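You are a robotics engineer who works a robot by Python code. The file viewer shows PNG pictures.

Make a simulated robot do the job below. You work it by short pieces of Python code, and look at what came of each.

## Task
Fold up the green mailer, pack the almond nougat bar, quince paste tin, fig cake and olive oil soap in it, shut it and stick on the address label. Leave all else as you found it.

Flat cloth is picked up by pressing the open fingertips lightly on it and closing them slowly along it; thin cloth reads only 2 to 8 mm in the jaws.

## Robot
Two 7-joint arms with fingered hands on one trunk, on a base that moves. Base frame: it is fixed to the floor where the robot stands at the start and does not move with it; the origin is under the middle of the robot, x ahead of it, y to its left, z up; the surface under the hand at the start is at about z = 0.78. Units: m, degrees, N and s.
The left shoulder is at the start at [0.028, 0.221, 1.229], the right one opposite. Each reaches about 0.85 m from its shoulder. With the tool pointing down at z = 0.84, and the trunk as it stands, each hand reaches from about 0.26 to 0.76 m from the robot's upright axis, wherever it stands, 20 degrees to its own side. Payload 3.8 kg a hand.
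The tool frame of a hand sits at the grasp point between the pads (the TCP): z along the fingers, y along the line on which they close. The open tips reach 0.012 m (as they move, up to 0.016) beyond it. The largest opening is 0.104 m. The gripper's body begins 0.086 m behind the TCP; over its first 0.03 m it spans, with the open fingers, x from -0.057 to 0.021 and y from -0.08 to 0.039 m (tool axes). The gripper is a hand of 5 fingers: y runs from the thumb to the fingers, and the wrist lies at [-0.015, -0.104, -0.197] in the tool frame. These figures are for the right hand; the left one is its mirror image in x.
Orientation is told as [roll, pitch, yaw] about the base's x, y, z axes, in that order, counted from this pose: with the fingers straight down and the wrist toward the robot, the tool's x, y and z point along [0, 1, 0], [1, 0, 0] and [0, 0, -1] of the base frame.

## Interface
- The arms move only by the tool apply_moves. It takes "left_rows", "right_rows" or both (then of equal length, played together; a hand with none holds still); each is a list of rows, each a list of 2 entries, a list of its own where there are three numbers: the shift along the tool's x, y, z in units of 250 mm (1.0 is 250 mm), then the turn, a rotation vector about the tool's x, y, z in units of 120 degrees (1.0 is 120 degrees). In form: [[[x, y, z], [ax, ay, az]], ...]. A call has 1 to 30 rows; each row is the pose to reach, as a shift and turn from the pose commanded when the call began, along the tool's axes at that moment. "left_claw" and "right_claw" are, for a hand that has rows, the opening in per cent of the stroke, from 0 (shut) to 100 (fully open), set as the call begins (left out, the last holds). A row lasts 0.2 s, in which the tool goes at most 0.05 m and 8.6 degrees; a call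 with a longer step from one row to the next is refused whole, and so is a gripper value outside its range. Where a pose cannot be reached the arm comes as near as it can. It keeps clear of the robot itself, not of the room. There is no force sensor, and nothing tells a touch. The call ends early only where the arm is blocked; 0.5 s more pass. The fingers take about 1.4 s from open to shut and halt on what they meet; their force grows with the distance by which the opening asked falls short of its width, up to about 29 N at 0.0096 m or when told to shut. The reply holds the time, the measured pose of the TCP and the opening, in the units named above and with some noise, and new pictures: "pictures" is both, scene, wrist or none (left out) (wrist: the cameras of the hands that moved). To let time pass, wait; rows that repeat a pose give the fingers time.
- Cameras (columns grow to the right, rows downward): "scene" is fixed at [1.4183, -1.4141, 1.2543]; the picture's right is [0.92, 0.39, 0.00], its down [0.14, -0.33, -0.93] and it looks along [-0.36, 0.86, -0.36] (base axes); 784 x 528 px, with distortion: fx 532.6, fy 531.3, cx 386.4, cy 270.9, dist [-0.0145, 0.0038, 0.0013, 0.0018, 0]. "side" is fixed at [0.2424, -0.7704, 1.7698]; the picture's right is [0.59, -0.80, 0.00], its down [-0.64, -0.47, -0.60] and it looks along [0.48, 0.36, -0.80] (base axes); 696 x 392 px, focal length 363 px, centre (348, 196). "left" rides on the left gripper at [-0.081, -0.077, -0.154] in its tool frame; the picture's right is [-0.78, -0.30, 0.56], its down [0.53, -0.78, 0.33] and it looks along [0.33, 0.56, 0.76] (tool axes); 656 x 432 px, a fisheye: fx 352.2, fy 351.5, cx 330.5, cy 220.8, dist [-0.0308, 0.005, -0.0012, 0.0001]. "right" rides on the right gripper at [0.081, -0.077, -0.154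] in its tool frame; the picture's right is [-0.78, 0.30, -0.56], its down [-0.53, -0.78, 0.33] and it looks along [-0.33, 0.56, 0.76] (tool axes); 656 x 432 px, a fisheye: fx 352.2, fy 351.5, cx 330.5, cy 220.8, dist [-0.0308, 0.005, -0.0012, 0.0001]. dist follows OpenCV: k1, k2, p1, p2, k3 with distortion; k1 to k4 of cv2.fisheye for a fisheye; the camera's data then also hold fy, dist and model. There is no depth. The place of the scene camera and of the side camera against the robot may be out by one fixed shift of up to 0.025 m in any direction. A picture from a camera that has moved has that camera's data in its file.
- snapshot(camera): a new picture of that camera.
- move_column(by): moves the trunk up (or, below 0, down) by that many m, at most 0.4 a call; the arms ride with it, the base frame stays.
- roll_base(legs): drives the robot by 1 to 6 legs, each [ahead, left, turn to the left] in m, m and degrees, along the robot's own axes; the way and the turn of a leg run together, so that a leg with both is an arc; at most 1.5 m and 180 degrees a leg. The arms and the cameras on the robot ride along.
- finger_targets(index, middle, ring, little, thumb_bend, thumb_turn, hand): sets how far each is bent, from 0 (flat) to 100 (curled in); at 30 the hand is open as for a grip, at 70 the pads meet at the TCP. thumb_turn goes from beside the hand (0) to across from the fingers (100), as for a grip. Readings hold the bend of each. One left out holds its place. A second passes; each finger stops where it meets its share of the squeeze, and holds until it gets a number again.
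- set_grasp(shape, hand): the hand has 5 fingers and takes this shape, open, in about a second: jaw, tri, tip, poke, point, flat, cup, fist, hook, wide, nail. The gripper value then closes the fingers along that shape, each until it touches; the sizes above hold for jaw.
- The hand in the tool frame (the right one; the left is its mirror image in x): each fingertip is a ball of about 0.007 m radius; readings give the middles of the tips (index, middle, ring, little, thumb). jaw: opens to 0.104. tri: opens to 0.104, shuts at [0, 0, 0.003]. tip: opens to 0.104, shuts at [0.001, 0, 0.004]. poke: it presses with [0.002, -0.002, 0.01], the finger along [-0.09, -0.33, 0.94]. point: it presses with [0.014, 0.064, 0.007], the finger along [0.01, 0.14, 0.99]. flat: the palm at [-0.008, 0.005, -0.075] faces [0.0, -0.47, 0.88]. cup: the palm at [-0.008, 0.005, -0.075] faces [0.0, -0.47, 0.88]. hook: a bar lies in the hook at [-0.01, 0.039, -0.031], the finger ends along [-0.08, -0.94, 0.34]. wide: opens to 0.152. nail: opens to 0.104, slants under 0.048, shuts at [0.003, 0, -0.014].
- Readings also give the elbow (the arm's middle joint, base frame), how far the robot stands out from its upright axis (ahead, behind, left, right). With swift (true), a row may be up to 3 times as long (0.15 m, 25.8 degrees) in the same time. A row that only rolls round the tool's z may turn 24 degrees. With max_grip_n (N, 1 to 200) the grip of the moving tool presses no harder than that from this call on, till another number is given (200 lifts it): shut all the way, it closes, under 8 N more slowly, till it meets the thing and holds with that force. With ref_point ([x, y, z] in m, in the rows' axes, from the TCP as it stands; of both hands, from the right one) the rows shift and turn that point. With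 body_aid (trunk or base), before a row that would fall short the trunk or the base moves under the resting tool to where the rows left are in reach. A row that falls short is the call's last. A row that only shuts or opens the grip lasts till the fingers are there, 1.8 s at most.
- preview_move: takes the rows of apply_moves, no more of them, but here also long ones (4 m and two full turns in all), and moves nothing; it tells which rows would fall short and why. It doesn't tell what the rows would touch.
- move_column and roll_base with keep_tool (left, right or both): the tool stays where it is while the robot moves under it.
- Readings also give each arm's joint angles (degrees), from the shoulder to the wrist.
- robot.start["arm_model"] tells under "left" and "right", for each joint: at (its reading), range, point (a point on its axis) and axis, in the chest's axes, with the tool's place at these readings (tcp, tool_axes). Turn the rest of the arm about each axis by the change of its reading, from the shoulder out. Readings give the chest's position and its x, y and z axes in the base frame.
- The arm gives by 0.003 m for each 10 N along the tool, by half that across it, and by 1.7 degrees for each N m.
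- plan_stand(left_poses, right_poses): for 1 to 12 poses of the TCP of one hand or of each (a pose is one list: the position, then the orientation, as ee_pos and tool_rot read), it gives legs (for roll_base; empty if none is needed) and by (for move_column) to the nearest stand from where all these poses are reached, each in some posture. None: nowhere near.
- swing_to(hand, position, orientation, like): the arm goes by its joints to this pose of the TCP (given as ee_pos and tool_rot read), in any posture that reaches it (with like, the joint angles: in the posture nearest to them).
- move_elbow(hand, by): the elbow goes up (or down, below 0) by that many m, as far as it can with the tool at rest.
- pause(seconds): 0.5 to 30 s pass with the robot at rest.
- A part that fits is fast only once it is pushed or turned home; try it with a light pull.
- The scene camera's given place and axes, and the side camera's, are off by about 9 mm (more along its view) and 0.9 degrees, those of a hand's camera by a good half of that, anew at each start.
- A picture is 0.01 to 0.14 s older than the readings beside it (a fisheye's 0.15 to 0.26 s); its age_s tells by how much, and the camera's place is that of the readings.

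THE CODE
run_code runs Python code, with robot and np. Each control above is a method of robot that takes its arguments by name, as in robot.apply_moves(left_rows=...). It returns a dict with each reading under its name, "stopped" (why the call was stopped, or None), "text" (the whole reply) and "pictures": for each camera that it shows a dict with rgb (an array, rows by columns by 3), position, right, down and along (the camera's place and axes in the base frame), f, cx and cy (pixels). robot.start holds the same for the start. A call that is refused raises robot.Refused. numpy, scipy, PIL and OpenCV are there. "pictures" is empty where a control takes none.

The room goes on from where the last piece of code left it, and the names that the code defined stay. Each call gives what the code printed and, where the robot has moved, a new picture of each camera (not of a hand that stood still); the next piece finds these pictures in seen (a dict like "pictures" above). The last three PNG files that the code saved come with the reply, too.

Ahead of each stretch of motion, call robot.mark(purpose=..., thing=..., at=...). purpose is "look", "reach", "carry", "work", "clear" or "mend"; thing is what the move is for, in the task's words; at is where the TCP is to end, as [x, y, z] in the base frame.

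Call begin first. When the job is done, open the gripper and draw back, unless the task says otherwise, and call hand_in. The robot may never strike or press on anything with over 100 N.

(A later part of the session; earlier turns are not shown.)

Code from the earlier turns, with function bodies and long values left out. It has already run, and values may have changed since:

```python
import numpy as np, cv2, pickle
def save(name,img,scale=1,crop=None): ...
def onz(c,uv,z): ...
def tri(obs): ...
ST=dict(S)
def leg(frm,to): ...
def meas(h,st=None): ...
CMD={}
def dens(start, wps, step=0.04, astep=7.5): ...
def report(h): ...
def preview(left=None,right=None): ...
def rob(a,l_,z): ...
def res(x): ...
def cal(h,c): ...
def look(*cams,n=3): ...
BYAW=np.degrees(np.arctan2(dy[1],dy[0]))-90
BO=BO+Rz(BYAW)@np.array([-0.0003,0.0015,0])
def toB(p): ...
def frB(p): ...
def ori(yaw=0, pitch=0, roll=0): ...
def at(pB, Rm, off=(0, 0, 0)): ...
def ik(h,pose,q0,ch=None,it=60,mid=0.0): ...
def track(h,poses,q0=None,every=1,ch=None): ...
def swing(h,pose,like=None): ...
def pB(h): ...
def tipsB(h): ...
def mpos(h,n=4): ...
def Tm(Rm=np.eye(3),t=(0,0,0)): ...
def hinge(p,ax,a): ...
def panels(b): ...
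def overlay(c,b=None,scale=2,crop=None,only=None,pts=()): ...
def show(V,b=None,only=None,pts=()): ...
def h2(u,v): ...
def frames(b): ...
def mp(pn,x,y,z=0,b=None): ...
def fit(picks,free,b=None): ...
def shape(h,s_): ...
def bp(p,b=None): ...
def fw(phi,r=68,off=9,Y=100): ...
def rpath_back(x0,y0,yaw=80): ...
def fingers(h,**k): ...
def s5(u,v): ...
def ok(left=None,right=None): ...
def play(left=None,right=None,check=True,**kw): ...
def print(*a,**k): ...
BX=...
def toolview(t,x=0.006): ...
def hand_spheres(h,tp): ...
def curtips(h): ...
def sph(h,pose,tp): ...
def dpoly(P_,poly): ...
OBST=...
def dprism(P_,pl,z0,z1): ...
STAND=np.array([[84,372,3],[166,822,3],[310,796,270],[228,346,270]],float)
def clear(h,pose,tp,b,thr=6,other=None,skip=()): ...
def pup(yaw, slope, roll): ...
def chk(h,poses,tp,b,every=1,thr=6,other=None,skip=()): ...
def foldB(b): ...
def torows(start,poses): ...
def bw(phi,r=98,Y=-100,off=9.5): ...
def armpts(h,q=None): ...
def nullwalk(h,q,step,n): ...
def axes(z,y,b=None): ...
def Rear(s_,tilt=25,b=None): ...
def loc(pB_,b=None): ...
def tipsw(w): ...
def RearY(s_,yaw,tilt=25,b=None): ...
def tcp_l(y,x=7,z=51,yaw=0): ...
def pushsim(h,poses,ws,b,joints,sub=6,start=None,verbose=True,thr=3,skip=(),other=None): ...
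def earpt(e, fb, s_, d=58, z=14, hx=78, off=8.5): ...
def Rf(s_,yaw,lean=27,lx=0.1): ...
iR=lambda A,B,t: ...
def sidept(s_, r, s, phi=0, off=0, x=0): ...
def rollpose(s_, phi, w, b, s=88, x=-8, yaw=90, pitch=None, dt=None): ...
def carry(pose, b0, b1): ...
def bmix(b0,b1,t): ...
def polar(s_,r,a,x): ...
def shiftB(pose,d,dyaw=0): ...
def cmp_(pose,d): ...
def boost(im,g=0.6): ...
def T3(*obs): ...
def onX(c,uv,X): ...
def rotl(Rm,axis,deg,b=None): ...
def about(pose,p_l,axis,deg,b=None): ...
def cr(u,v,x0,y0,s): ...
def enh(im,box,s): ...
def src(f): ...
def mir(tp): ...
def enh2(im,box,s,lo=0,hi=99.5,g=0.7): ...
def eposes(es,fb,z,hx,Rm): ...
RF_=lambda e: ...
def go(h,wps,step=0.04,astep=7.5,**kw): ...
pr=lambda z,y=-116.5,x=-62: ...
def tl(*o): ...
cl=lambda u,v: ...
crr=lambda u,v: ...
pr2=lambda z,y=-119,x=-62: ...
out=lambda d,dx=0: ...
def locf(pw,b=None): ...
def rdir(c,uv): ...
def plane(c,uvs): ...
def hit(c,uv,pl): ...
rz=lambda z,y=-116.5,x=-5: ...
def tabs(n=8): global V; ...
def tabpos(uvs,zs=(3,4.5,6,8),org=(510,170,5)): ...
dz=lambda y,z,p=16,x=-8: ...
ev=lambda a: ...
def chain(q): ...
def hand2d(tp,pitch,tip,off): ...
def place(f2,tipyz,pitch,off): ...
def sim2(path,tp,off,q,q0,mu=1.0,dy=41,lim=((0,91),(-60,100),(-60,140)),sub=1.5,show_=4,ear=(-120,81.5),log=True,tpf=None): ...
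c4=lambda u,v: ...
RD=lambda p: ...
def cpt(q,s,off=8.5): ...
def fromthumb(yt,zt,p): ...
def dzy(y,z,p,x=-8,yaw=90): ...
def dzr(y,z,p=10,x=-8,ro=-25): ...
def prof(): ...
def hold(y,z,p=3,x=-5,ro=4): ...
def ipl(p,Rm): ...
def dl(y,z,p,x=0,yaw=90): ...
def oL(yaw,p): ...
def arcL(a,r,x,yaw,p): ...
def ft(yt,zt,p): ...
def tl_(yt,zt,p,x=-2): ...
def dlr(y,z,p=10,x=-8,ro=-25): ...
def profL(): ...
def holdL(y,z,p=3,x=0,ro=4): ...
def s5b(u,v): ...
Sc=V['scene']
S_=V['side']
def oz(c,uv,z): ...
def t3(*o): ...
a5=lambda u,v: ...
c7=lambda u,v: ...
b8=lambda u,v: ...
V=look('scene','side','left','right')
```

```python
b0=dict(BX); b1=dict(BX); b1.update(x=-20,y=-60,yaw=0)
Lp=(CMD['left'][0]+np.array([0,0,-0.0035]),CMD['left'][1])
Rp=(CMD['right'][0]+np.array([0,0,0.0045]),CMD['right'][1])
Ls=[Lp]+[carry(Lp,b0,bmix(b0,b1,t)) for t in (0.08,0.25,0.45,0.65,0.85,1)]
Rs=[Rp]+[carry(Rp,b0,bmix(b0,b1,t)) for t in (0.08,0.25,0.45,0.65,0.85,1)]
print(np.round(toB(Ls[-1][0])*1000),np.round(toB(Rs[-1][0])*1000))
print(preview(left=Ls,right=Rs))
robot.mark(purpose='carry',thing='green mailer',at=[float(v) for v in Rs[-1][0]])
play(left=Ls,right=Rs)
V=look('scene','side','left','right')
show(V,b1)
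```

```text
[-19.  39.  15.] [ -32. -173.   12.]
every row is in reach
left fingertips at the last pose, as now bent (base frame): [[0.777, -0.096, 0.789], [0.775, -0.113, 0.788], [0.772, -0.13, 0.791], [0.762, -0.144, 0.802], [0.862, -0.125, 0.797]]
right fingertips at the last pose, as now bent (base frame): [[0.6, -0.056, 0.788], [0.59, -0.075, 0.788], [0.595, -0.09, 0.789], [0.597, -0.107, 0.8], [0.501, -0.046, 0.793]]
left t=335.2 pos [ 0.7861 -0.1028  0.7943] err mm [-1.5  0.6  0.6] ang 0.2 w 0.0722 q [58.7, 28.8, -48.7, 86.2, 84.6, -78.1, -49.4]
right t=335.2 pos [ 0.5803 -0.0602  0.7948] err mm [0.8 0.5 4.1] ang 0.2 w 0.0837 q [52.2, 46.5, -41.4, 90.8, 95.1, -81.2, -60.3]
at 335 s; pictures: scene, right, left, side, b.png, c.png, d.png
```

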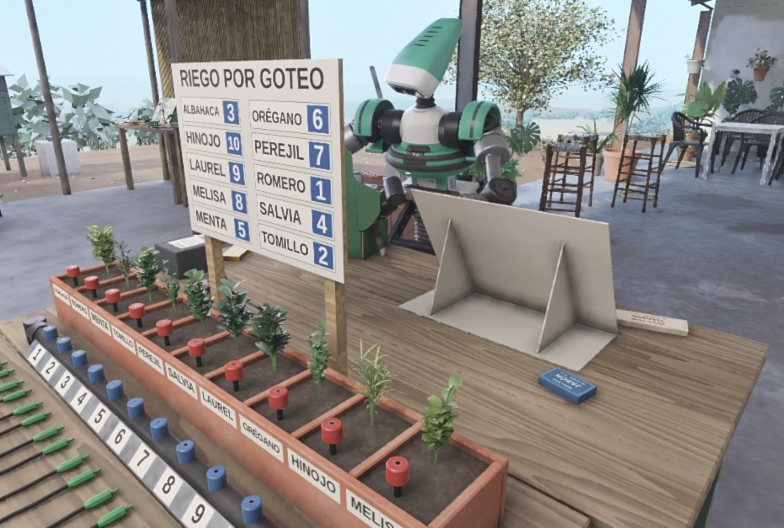

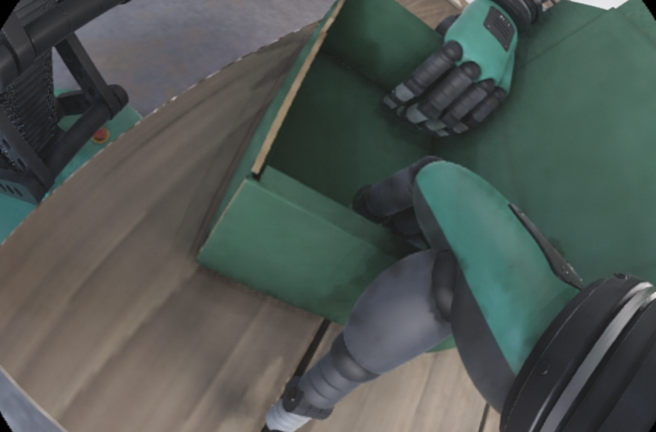

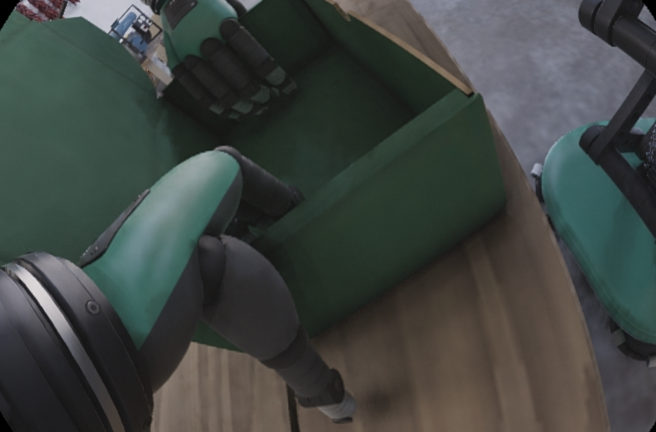

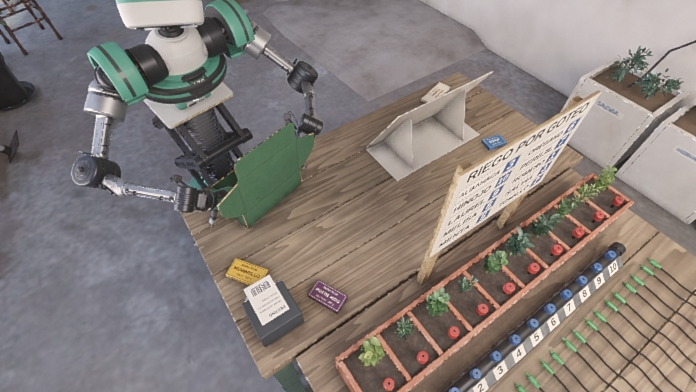

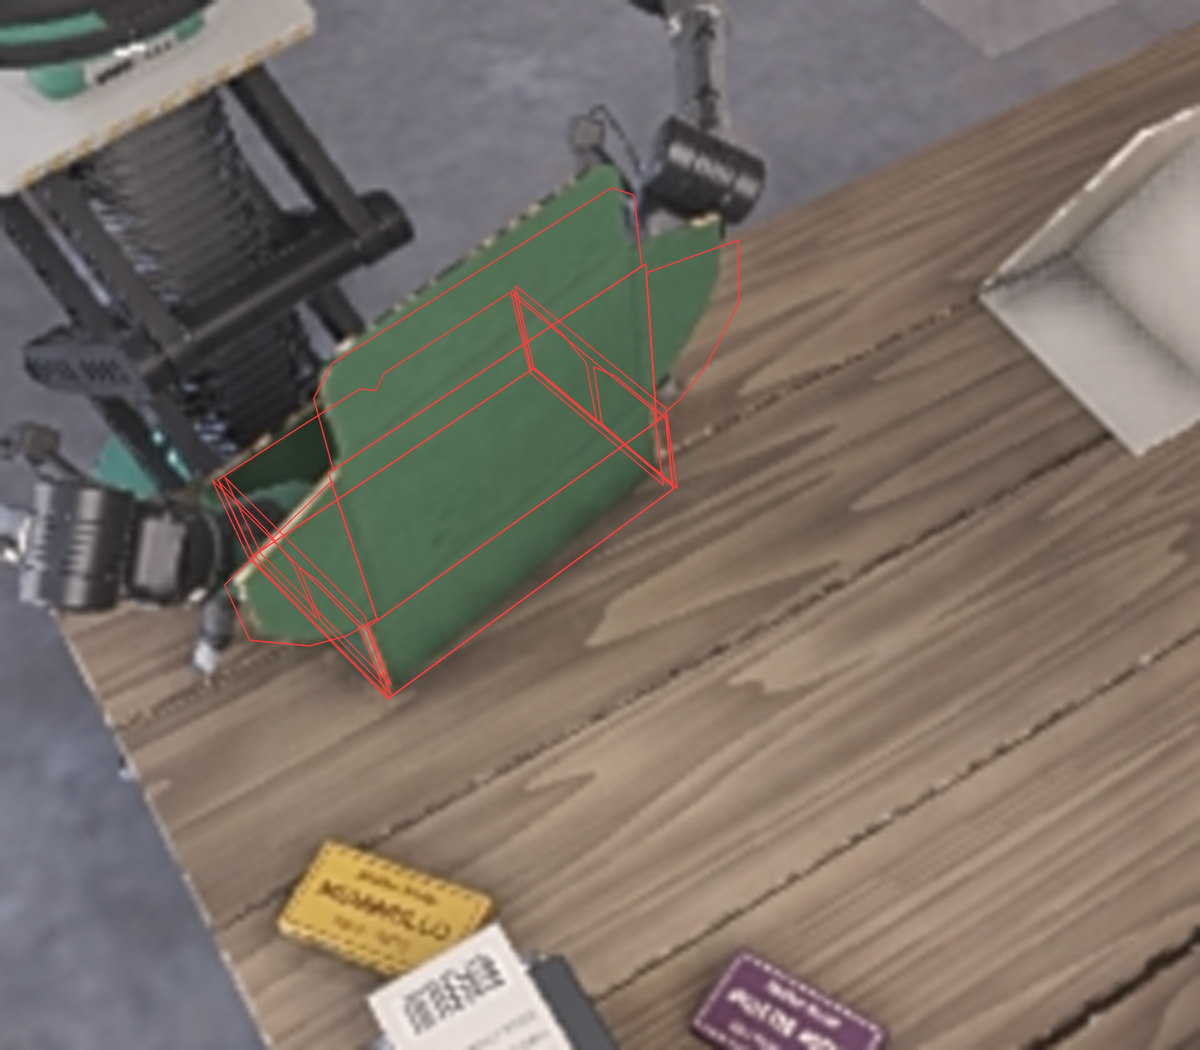

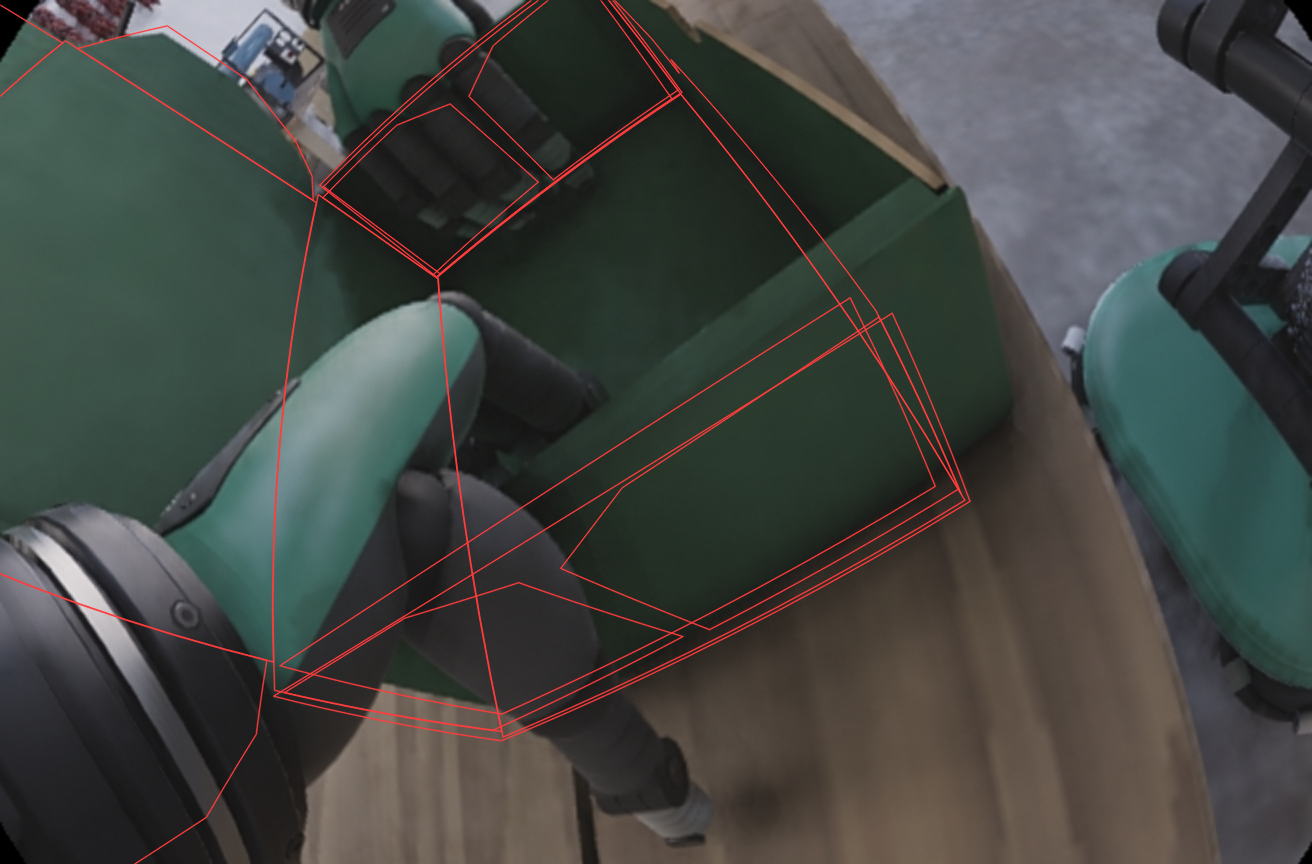

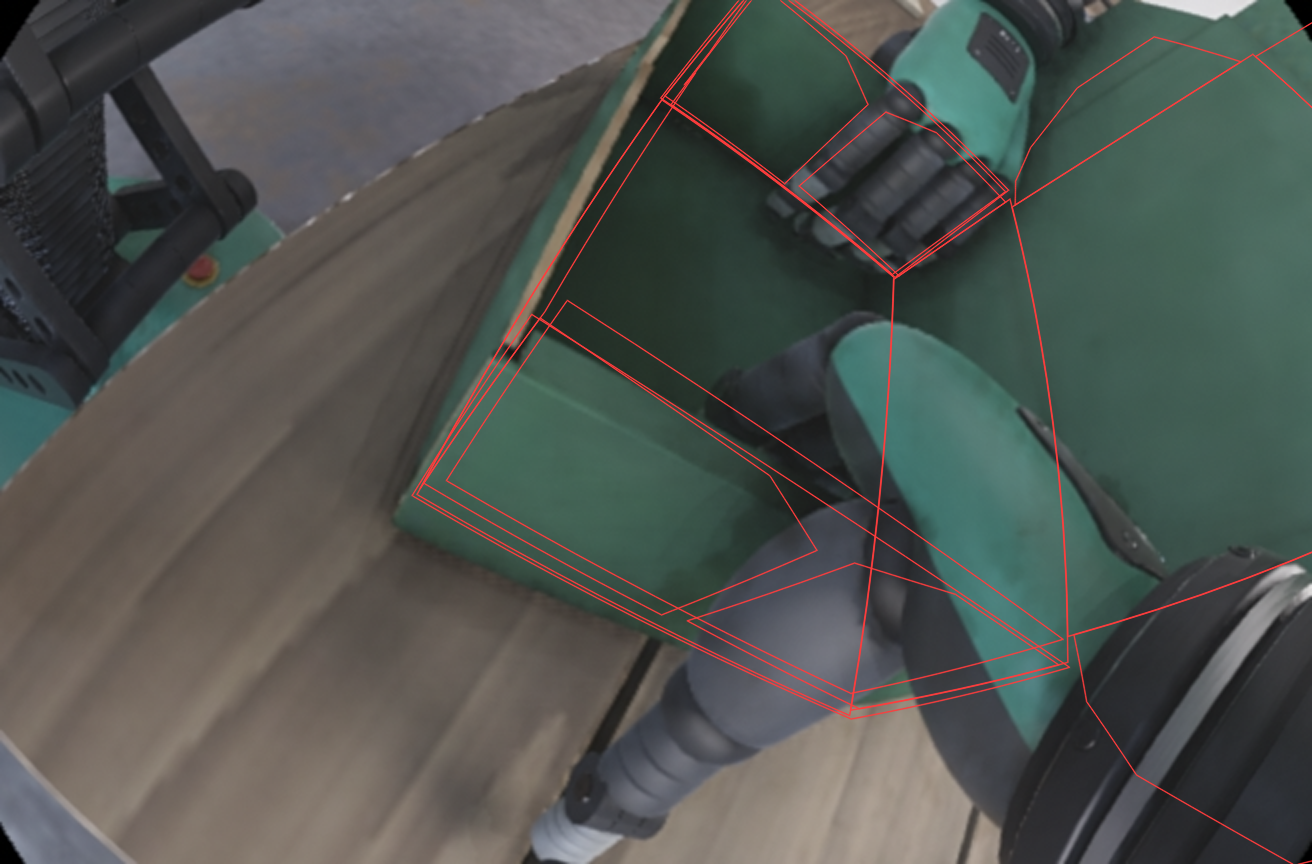

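```python
pk=[(V['side'],s5(392,684),'base',(79,-123)),
    (V['side'],s5(719,215),'dL',(284,186)),
    (V['left'],h2(1012,412),'base',(-79,123)),
    (V['right'],h2(395,519),'base',(-79,-123)),
    (V['left'],h2(165,33),'dR',(284,-186)),
    (V['right'],h2(1215,20),'dL',(309,112))]
b2=dict(b1); b2.update(x=-32,yaw=4)
r=fit(pk[:5],['x','y','yaw','lid'],b2)
print(r)
```

```text
{'x': -31.7, 'y': -63.5, 'yaw': 4.5, 'lid': -2.0} res [-0.6  1.9 -1.1  0.2  1.1  9.2 -0.6  1.9 -2.  -0.5]
{'x': -31.7, 'y': -63.5, 'yaw': 4.5, 'z': 2, 'pitch': 0, 'roll': 0, 'F': 90.5, 'Bk': 87.3, 'lid': -2.0, 'tuck': 0, 'eFL': 90, 'eFR': 90, 'eBL': 90, 'eBR': 90, 'sL': 90, 'sR': 90, 'iL': 180, 'iR': 180, 'dL': 0, 'dR': 0}
at 335 s; pictures: none, as the robot has not moved
```

```python
BX.update(r)
for h in ('left','right'):
    print(h,np.round(loc(toB(meas(h)[0])*1000),1)); print(np.round(np.array([loc(t) for t in tipsB(h)]),1))
    print(clear(h,meas(h),curtips(h),BX,thr=12))
VS=look('side','scene',n=8)
c=VS['side']
save('a.png',enh2(c['rgb'],(215,245,360,355),8,0,99.9,0.9))
c2=VS['scene']
save('b.png',enh2(c2['rgb'],(145,220,265,300),10,0,99.9,0.9))
```

```text
left [ 20.3 100.   15.3]
[[ 13.9  89.4  12.3]
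 [ 29.9  87.6  12.1]
 [ 47.6  86.9  14.1]
 [ 62.5  76.8  25. ]
 [ 40.  171.3  17.2]]
{'wrist/dL': -6, 'palm/lid': -2, 'palm/dL': -1, 'thumb1/sL': 1, 'indexT/base': 2, 'middleT/base': 2, 'little1/lid': 2, 'little1/Bk': 3, 'ringT/base': 4, 'indexT/table': 4, 'middleT/table': 4, 'flange/dL': 5, 'little2/Bk': 6, 'palm/Bk': 6, 'thumb1/eBL': 6, 'ringT/table': 6, 'thumb1/iL': 7, 'index2/base': 9, 'middle2/base': 9, 'littleT/Bk': 9, 'palm/iL': 9, 'thumbT/table': 9, 'ring2/base': 10, 'index2/table': 11, 'middle2/table': 11, 'palm/sL': 12, 'ring2/table': 12}
right [  -9.8 -108.    15.8]
[[ -15.3  -88.5   13. ]
 [   4.3  -98.6   12.8]
 [  19.2  -89.8   16.1]
 [  36.2  -86.8   26.5]
 [ -19.3 -186.8   18.9]]
{'middleT/base': 2, 'indexT/base': 3, 'palm/iR': 4, 'middleT/table': 4, 'indexT/table': 5, 'ringT/base': 6, 'palm/sR': 6, 'ringT/table': 8, 'index2/base': 9, 'middle2/base': 9, 'thumb1/sR': 9, 'middleT/iR': 9, 'little1/iR': 9, 'palm/eBR': 10, 'thumbT/table': 10, 'index2/table': 11, 'middle2/table': 11}
at 335 s; pictures: a.png, b.png
```

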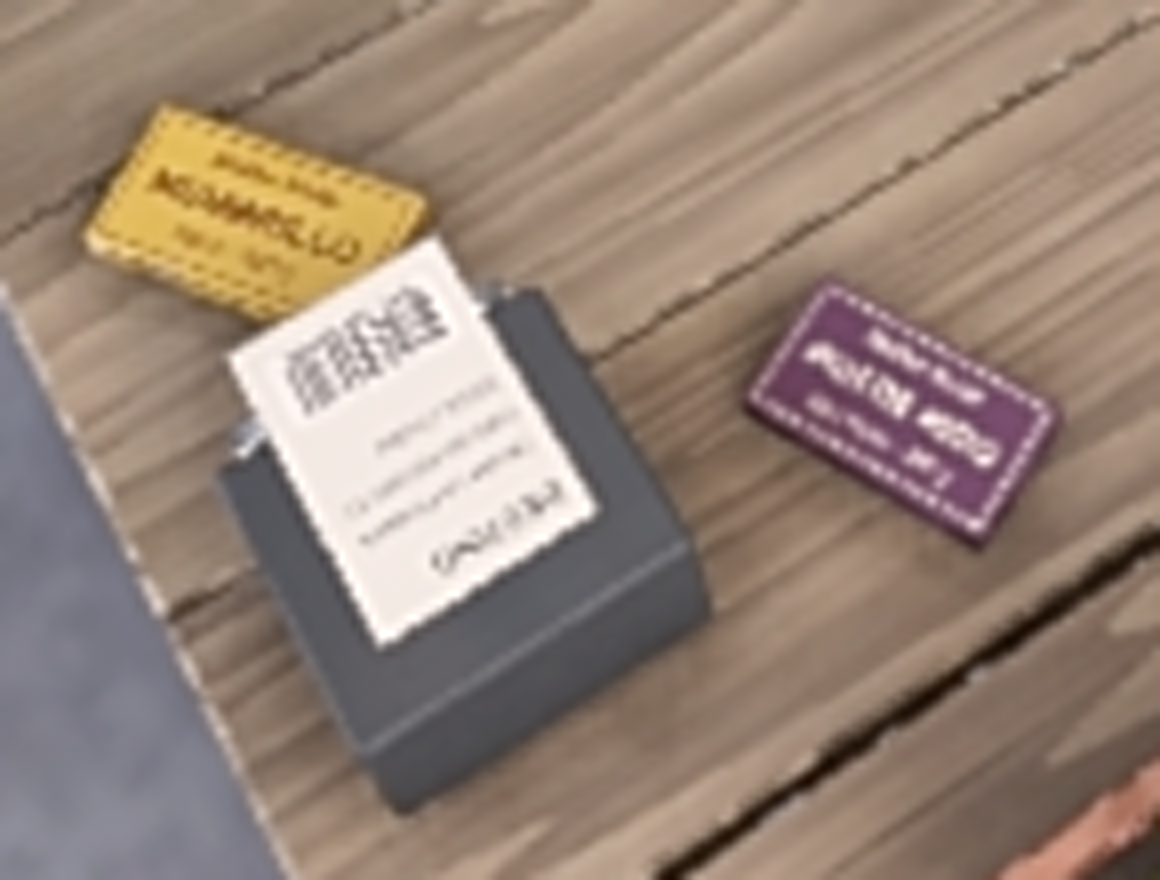

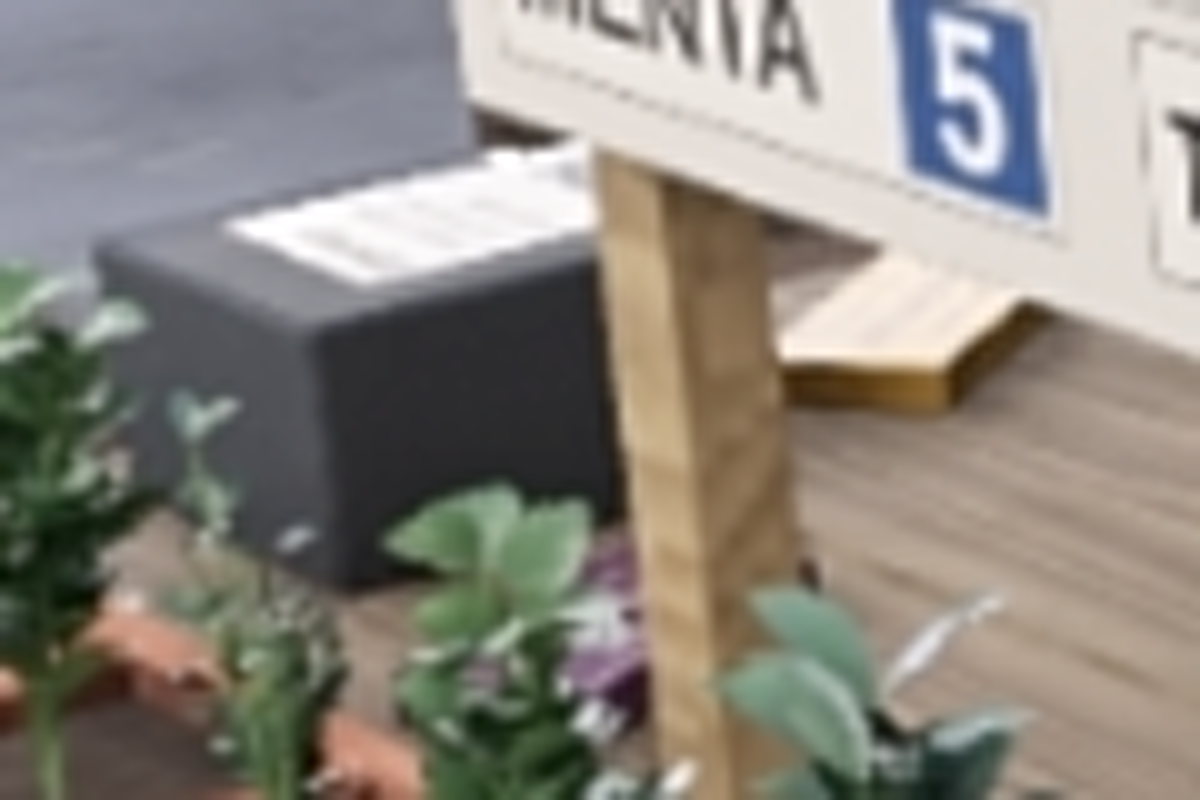

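```python
c=VS['side']
def sc8(u,v): return cr(u,v,215,245,8)
print('tin',[np.round(oz(c,sc8(*p),19)) for p in [(166,100),(437,205),(80,240)]])
print('fig',[np.round(oz(c,sc8(*p),18)) for p in [(828,278),(1062,408),(980,543),(745,402)]])
print('label',[np.round(oz(c,sc8(*p),66)) for p in [(226,356),(437,235),(600,514),(381,650)]])
print('disp',[np.round(oz(c,sc8(*p),65)) for p in [(218,470),(540,288),(690,542),(365,755)]], [np.round(oz(c,sc8(*p),0)) for p in [(403,816),(712,604)]])
for nm,p in dict(black1=(70,180),black1b=(30,218),black2=(20,320),black2b=(36,270),stool=(52,110),stool2=(122,78),wall1=(845,2),wall2=(975,95),wall3=(1120,205),pl1=(1235,350),pl2=(1385,447)).items():
    print(nm,np.round(oz(c,(p[0]/2,p[1]/2),-779)))
for z in (-300,-150,0): print(z,[np.round(oz(c,(p[0]/2,p[1]/2),z)) for p in [(1165,152),(1300,240),(1255,100)]])
print('table',[np.round(oz(c,(p[0]/2,p[1]/2),0)) for p in [(917,147),(1163,315),(527,755),(362,428)]])
print(OBST); print(STAND)
save('a.png',enh2(c['rgb'],(0,0,200,250),4,0,99.9,0.8))
save('b.png',enh2(c['rgb'],(400,0,696,250),4,0,99.9,0.9))
```

```text
tin [array([ 125., -269.,   19.]), array([ 231., -224.,   19.]), array([ 150., -324.,   19.])]
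fig [array([ 353., -142.,   18.]), array([ 448., -117.,   18.]), array([ 461., -171.,   18.]), array([ 367., -194.,   18.])]
label [array([ 248., -317.,   66.]), array([ 263., -239.,   66.]), array([ 379., -263.,   66.]), array([ 363., -340.,   66.])]
disp [array([ 278., -342.,   65.]), array([ 303., -226.,   65.]), array([ 406., -248.,   65.]), array([ 385., -363.,   65.])] [array([ 387., -364.,   -0.]), array([ 406., -246.,   -0.])]
black1 [-2648.  -424.  -779.]
black1b [-2512.  -606.  -779.]
black2 [-1983.  -795.  -779.]
black2b [-2200.  -681.  -779.]
stool [-3207.  -312.  -779.]
stool2 [-3261.    -6.  -779.]
wall1 [-1433.  2894.  -779.]
wall2 [-494. 2619. -779.]
wall3 [ 309. 2352. -779.]
pl1 [ 903. 1920. -779.]
pl2 [1360. 1852. -779.]
-300 [array([ 402., 1948., -300.]), array([ 828., 1820., -300.]), array([ 489., 2438., -300.])]
-150 [array([ 438., 1678., -150.]), array([ 815., 1565., -150.]), array([ 515., 2111., -150.])]
0 [array([ 474., 1408.,   -0.]), array([ 802., 1310.,   -0.]), array([ 541., 1785.,   -0.])]
table [array([  57., 1013.,   -0.]), array([690., 898.,  -0.]), array([ 443., -412.,   -0.]), array([-145., -302.,   -0.])]
{'tin': (array([[ 128., -268.],
       [ 228., -221.],
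       [ 252., -271.],
       [ 152., -318.]]), 0, 19), 'disp': (array([[ 252., -225.],
       [ 415., -250.],
       [ 395., -375.],
       [ 232., -345.]]), 0, 75), 'table': (array([[-199., -293.],
       [ 400., -407.],
       [ 640.,  860.],
       [  42.,  975.]]), -40, 1)}
[[ 84. 372.   3.]
 [166. 822.   3.]
 [310. 796. 270.]
 [228. 346. 270.]]
at 335 s; pictures: a.png, b.png
```

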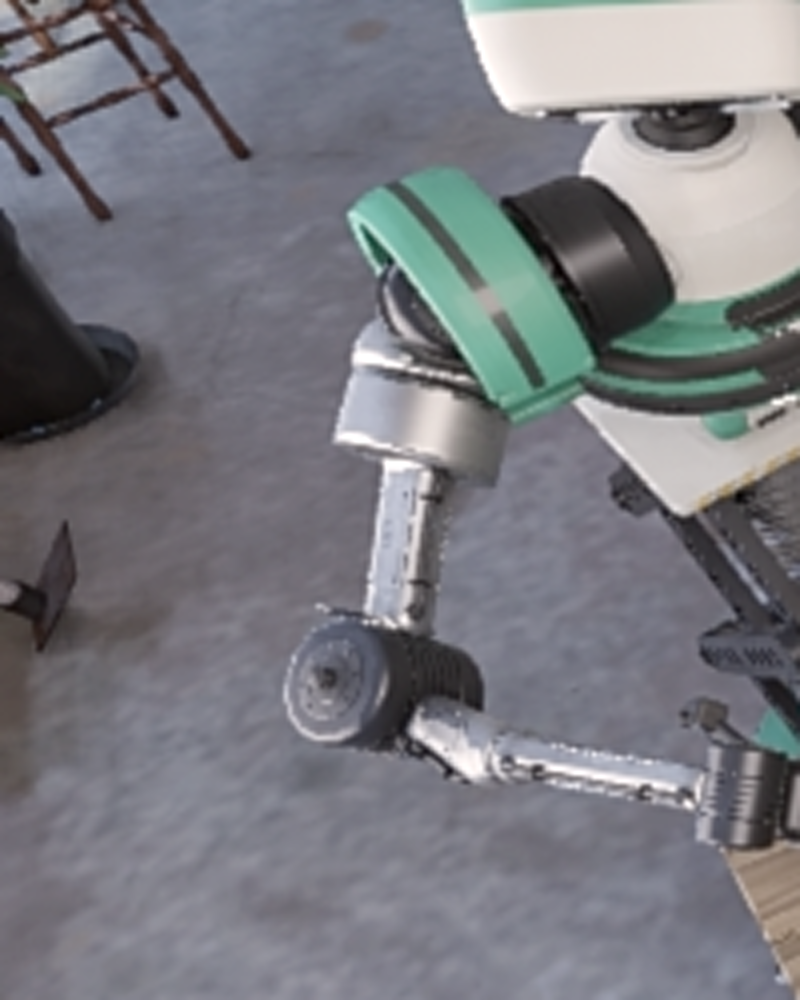

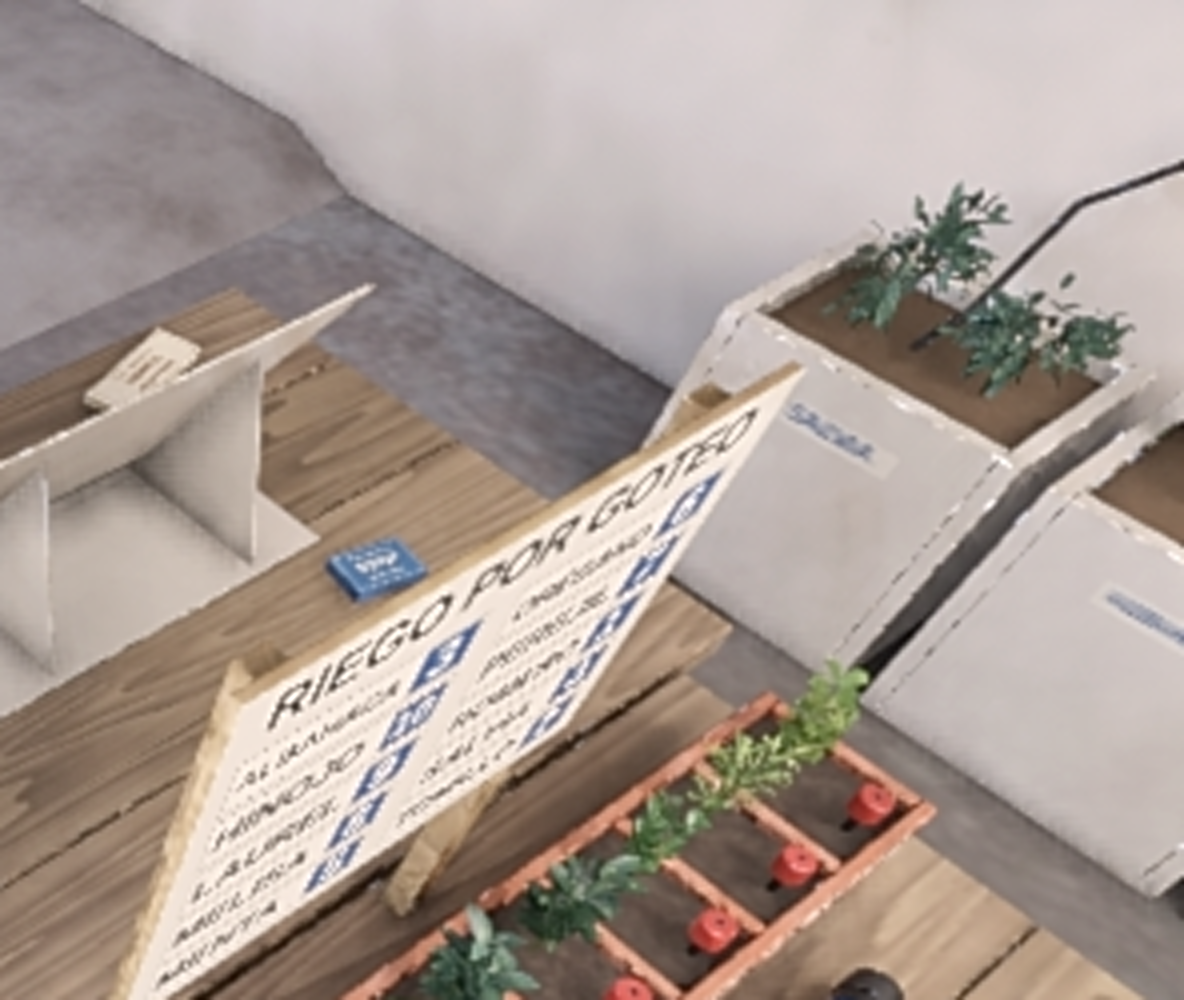

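```python
def shl(pose,d,b=None):
    b=b or BX
    a=np.radians(b['yaw']+BYAW if abs(BYAW)>7 else b['yaw']+np.degrees(BYAW))
    c_,s_=np.cos(a),np.sin(a)
    return (pose[0]+np.array([c_*d[0]-s_*d[1],s_*d[0]+c_*d[1],d[2]])/1000,pose[1])
print(BYAW, rob(400,0,125), np.round(toB(np.array([0.8208,0.408,0.779]))*1000))
L0=CMD['left'];R0_=CMD['right']
Lw=[shl(L0,(-12,3,8)),shl(L0,(-28,4,35)),shl(L0,(-36,5,100)),at((-110,55,130),ori(-40)),at((-160,61,125),ori(25))]
Rw=[shl(R0_,(0,3,10)),shl(R0_,(0,3,40)),shl(R0_,(-5,3,105)),at((-90,-200,130),ori(55)),at((-130,-229,125),ori(16))]
Ls=dens(L0,Lw); Rs=dens(R0_,Rw)
print(len(Ls),len(Rs))
chk('left',Ls,curtips('left'),BX,thr=6)
chk('right',Rs,'jaw',BX,thr=6)
print(track('left',Ls,every=4));print(track('right',Rs,every=4))
print(leg((0,0,0),(1,1,90)))
```

```text
-97.95997339005164 [ -54.8484 -395.6993  125.    ] [-530.    1.    0.]
20 15
0 [ 58  31 -48  90  85 -78 -47] err 0.0000 elbow [-261.  351.  157.] wrist [ -2. 156. 213.]
4 [ 61  37 -44 106  86 -82 -27] err 0.0000 elbow [-261.  377.  181.] wrist [-49. 158. 308.]
8 [ 58  45 -44 127  66 -79  11] err 0.0000 elbow [-288.  410.  185.] wrist [-140.  149.  322.]
12 [ 58  43 -49 139  45 -94  47] err 0.0000 elbow [-283.  401.  180.] wrist [-209.  115.  326.]
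16 [  72   38  -66  141   40 -112   85] err 0.0002 elbow [-243.  379.  215.] wrist [-249.   68.  324.]
19 [ 104   33  -92  138   62 -111  125] err 0.0001 elbow [-204.  355.  334.] wrist [-261.   30.  322.]
[ 103.8927   33.1636  -92.2491  138.3953   61.5255 -110.8924  125.1506]
0 [ 53  46 -41  91  95 -82 -59] err 0.0001 elbow [-303. -420.  176.] wrist [  -5. -285.  212.]
4 [ 57  53 -36 103  98 -85 -43] err 0.0000 elbow [-309. -444.  208.] wrist [ -36. -290.  311.]
8 [ 46  73 -29 126  89 -67 -11] err 0.0000 elbow [-387. -498.  256.] wrist [-138. -294.  327.]
12 [ 39  90 -28 140  75 -56  26] err 0.0000 elbow [-435. -515.  324.] wrist [-201. -283.  324.]
14 [ 42  92 -31 143  68 -60  42] err 0.0150 elbow [-439. -515.  331.] wrist [-214. -275.  324.]
[ 41.7707  91.9352 -30.8129 142.8317  68.0856 -59.832   42.1674]
[1.5707963267948963, -1.233147733414421e-16, 90.0]
at 335 s; pictures: none, as the robot has not moved
```

```python
def standB(st=None):
    st=st or ST
    x,y,hd=st['robot x, y, heading']
    p=toB(np.array([x,y,0.779]))*1000
    return (p[0],p[1],((hd-BYAW+180)%360)-180)
def legsB(frm,wps):
    out_=[]
    for w in wps:
        l_=leg((frm[0]/1000,frm[1]/1000,frm[2]),(w[0]/1000,w[1]/1000,w[2])); out_.append([float(v) for v in l_]); frm=w
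    return out_
def arcpts(frm,lg,n=8):
    res_=[]
    for t in np.linspace(0,1,n+1)[1:]:
        a=np.radians(lg[2])*t; u,v=lg[0]*1000*t,lg[1]*1000*t
        if abs(a)>1e-6:
            dx=(np.sin(a)*u-(1-np.cos(a))*v)/a; dy=((1-np.cos(a))*u+np.sin(a)*v)/a
        else: dx,dy=u,v
        h0=np.radians(frm[2])
        res_.append((frm[0]+np.cos(h0)*dx-np.sin(h0)*dy,frm[1]+np.sin(h0)*dx+np.cos(h0)*dy,frm[2]+lg[2]*t))
    return res_
def ride(pose,s0,s1):
    return carry(pose,dict(BX,x=s0[0],y=s0[1],yaw=s0[2]),dict(BX,x=s1[0],y=s1[1],yaw=s1[2]))
TBL=np.array([[-208,-284],[443,-412],[690,898],[57,1013]],float)
def dtab(p):
    d=[]
    for i in range(4):
        a,b_=TBL[i],TBL[(i+1)%4]; t=np.clip(np.dot(np.array(p[:2])-a,b_-a)/np.dot(b_-a,b_-a),0,1); d.append(np.linalg.norm(np.array(p[:2])-a-t*(b_-a)))
    return min(d)
s0=standB(); print(s0)
Lw=[shl(L0,(-12,3,8)),shl(L0,(-28,4,35)),shl(L0,(-36,5,100)),at((-100,75,125),ori(-45)),at((-135,110,118),ori(0))]
Rw=[shl(R0_,(0,3,10)),shl(R0_,(0,3,40)),shl(R0_,(-5,3,105)),at((-65,-215,128),ori(60)),at((-95,-270,118),ori(20))]
Ls=dens(L0,Lw); Rs=dens(R0_,Rw)
print(len(Ls),len(Rs))
chk('left',Ls,curtips('left'),BX,thr=8)
chk('right',Rs,'jaw',BX,thr=8)
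track('left',Ls,every=6);track('right',Rs,every=6)
W=[(-575,-535,45),(130,-745,88)]
lg=legsB(s0,W); print(lg)
path=arcpts(s0,lg[0])+arcpts(W[0],lg[1],12)
print([int(dtab(p)) for p in path])
pl=[ride(Ls[-1],s0,p) for p in path]; prr=[ride(Rs[-1],s0,p) for p in path]
print([tuple(np.round(toB(p[0])[:2]*1000).astype(int)) for p in pl]); print([tuple(np.round(toB(p[0])[:2]*1000).astype(int)) for p in prr])
print('L');chk('left',pl,'jaw',BX,thr=40,skip=('table',)); print('R');chk('right',prr,'jaw',BX,thr=40,skip=('table',))
```

```text
(np.float64(-529.9778061682296), np.float64(1.3069341353561108), np.float64(0.1599733900516469))
17 14
left 0 {'wrist/dL': 6}
0 [ 58  31 -48  90  85 -78 -47] err 0.0000 elbow [-261.  351.  157.] wrist [ -2. 156. 213.]
6 [ 59  42 -43 116  79 -79 -13] err 0.0000 elbow [-280.  400.  183.] wrist [-88. 167. 313.]
12 [ 54  50 -44 138  51 -86  38] err 0.0000 elbow [-311.  431.  189.] wrist [-195.  152.  320.]
15 [  56   48  -49  143   40 -100   62] err 0.0086 elbow [-301.  423.  188.] wrist [-224.  130.  317.]
16 [  61   48  -54  143   39 -105   71] err 0.0147 elbow [-290.  421.  198.] wrist [-228.  120.  317.]
0 [ 53  46 -41  91  95 -82 -59] err 0.0001 elbow [-303. -420.  176.] wrist [  -5. -285.  212.]
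6 [ 51  63 -32 113  95 -76 -29] err 0.0000 elbow [-350. -476.  228.] wrist [ -82. -309.  321.]
12 [ 37  93 -28 133  79 -51  19] err 0.0000 elbow [-442. -515.  338.] wrist [-177. -321.  317.]
13 [ 36  98 -29 135  75 -49  29] err 0.0000 elbow [-451. -514.  356.] wrist [-188. -320.  315.]
[[-0.253929034539041, -0.49032622088076255, 44.84002660994835], [0.09064789659407843, -0.7476884591709322, 43.0]]
[387, 396, 398, 398, 402, 412, 426, 444, 427, 416, 409, 409, 413, 421, 425, 425, 421, 414, 402, 387]
[(np.int64(-176), np.int64(85)), (np.int64(-214), np.int64(57)), (np.int64(-250), np.int64(24)), (np.int64(-282), np.int64(-11)), (np.int64(-310), np.int64(-50)), (np.int64(-335), np.int64(-91)), (np.int64(-355), np.int64(-134)), (np.int64(-372), np.int64(-179)), (np.int64(-344), np.int64(-205)), (np.int64(-314), np.int64(-228)), (np.int64(-283), np.int64(-249)), (np.int64(-251), np.int64(-269)), (np.int64(-218), np.int64(-286)), (np.int64(-183), np.int64(-302)), (np.int64(-148), np.int64(-315)), (np.int64(-112), np.int64(-326)), (np.int64(-76), np.int64(-334)), (np.int64(-39), np.int64(-341)), (np.int64(-1), np.int64(-345)), (np.int64(36), np.int64(-346))]
[(np.int64(-99), np.int64(-289)), (np.int64(-101), np.int64(-308)), (np.int64(-102), np.int64(-328)), (np.int64(-100), np.int64(-347)), (np.int64(-97), np.int64(-366)), (np.int64(-91), np.int64(-385)), (np.int64(-84), np.int64(-403)), (np.int64(-75), np.int64(-421)), (np.int64(-33), np.int64(-427)), (np.int64(10), np.int64(-430)), (np.int64(53), np.int64(-431)), (np.int64(96), np.int64(-429)), (np.int64(138), np.int64(-425)), (np.int64(181), np.int64(-417)), (np.int64(222), np.int64(-408)), (np.int64(263), np.int64(-395)), (np.int64(304), np.int64(-380)), (np.int64(343), np.int64(-363)), (np.int64(381), np.int64(-343)), (np.int64(418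), np.int64(-321))]
L
left 0 {'indexT/sL': 34, 'indexT/F': 37, 'indexT/eFL': 38, 'index2/sL': 39, 'indexT/iL': 39}
left 1 {'indexT/sL': 38}
R
right 14 {'middleT/disp': 31, 'indexT/disp': 35, 'ringT/disp': 35, 'middle2/disp': 40}
right 15 {'middleT/disp': 31, 'indexT/disp': 32, 'ringT/disp': 35, 'index2/disp': 40, 'middle2/disp': 40}
right 16 {'middleT/disp': 31, 'indexT/disp': 32, 'ringT/disp': 35, 'index2/disp': 40, 'middle2/disp': 40}
right 17 {'middleT/disp': 31, 'indexT/disp': 32, 'ringT/disp': 35, 'index2/disp': 40, 'middle2/disp': 40}
right 18 {'middleT/disp': 31, 'indexT/disp': 32, 'ringT/disp': 35, 'index2/disp': 40, 'middle2/disp': 40}
right 19 {'middleT/disp': 31, 'indexT/disp': 32, 'ringT/disp': 37, 'index2/disp': 40, 'middle2/disp': 40}
at 335 s; pictures: none, as the robot has not moved
```

```python
Lw=[shl(L0,(-12,3,8)),shl(L0,(-28,4,35)),shl(L0,(-36,5,100)),at((-72,85,128),ori(-55)),at((-85,140,132),ori(-15))]
Rw=[shl(R0_,(0,3,10)),shl(R0_,(0,3,40)),shl(R0_,(-5,3,105)),at((-60,-215,128),ori(60)),at((-85,-265,122),ori(22))]
Ls=dens(L0,Lw); Rs=dens(R0_,Rw)
print(len(Ls),len(Rs))
chk('left',Ls,curtips('left'),BX,thr=8)
chk('right',Rs,'jaw',BX,thr=8)
track('left',Ls,every=30);track('right',Rs,every=30)
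pl=[ride(Ls[-1],s0,p) for p in path]; prr=[ride(Rs[-1],s0,p) for p in path]
print('L');chk('left',pl,'jaw',BX,thr=30,skip=('table',)); print('R');chk('right',prr,'jaw',BX,thr=30,skip=('table',))
robot.mark(purpose='clear',thing='green mailer',at=[float(v) for v in Rs[-1][0]])
play(left=Ls,right=Rs,rc=80,pad='end')
V=look('scene','side','left','right')
show(V,BX)
```

```text
15 14
left 0 {'wrist/dL': 6}
0 [ 58  31 -48  90  85 -78 -47] err 0.0000 elbow [-261.  351.  157.] wrist [ -2. 156. 213.]
14 [ 53  56 -39 137  50 -89  46] err 0.0000 elbow [-326.  450.  205.] wrist [-182.  182.  329.]
0 [ 53  46 -41  91  95 -82 -59] err 0.0001 elbow [-303. -420.  176.] wrist [  -5. -285.  212.]
13 [ 38  92 -28 133  76 -53  25] err 0.0000 elbow [-440. -515.  333.] wrist [-176. -318.  319.]
L
R
left t=339.3 pos [ 0.8966 -0.0536  0.9088] err mm [ 0.2 -1.7 -2.2] ang 0.1 w 0.0741 q [53.8, 55.6, -39.9, 136.5, 49.8, -88.4, 46.7]
right t=339.3 pos [0.4958 0.0045 0.9006] err mm [ 0.5  0.3 -0.4] ang 0.1 w 0.0841 q [38.6, 92.7, -28.8, 133.0, 75.9, -52.9, 25.1]
at 339 s; pictures: scene, right, left, side, b.png, c.png, d.png
```

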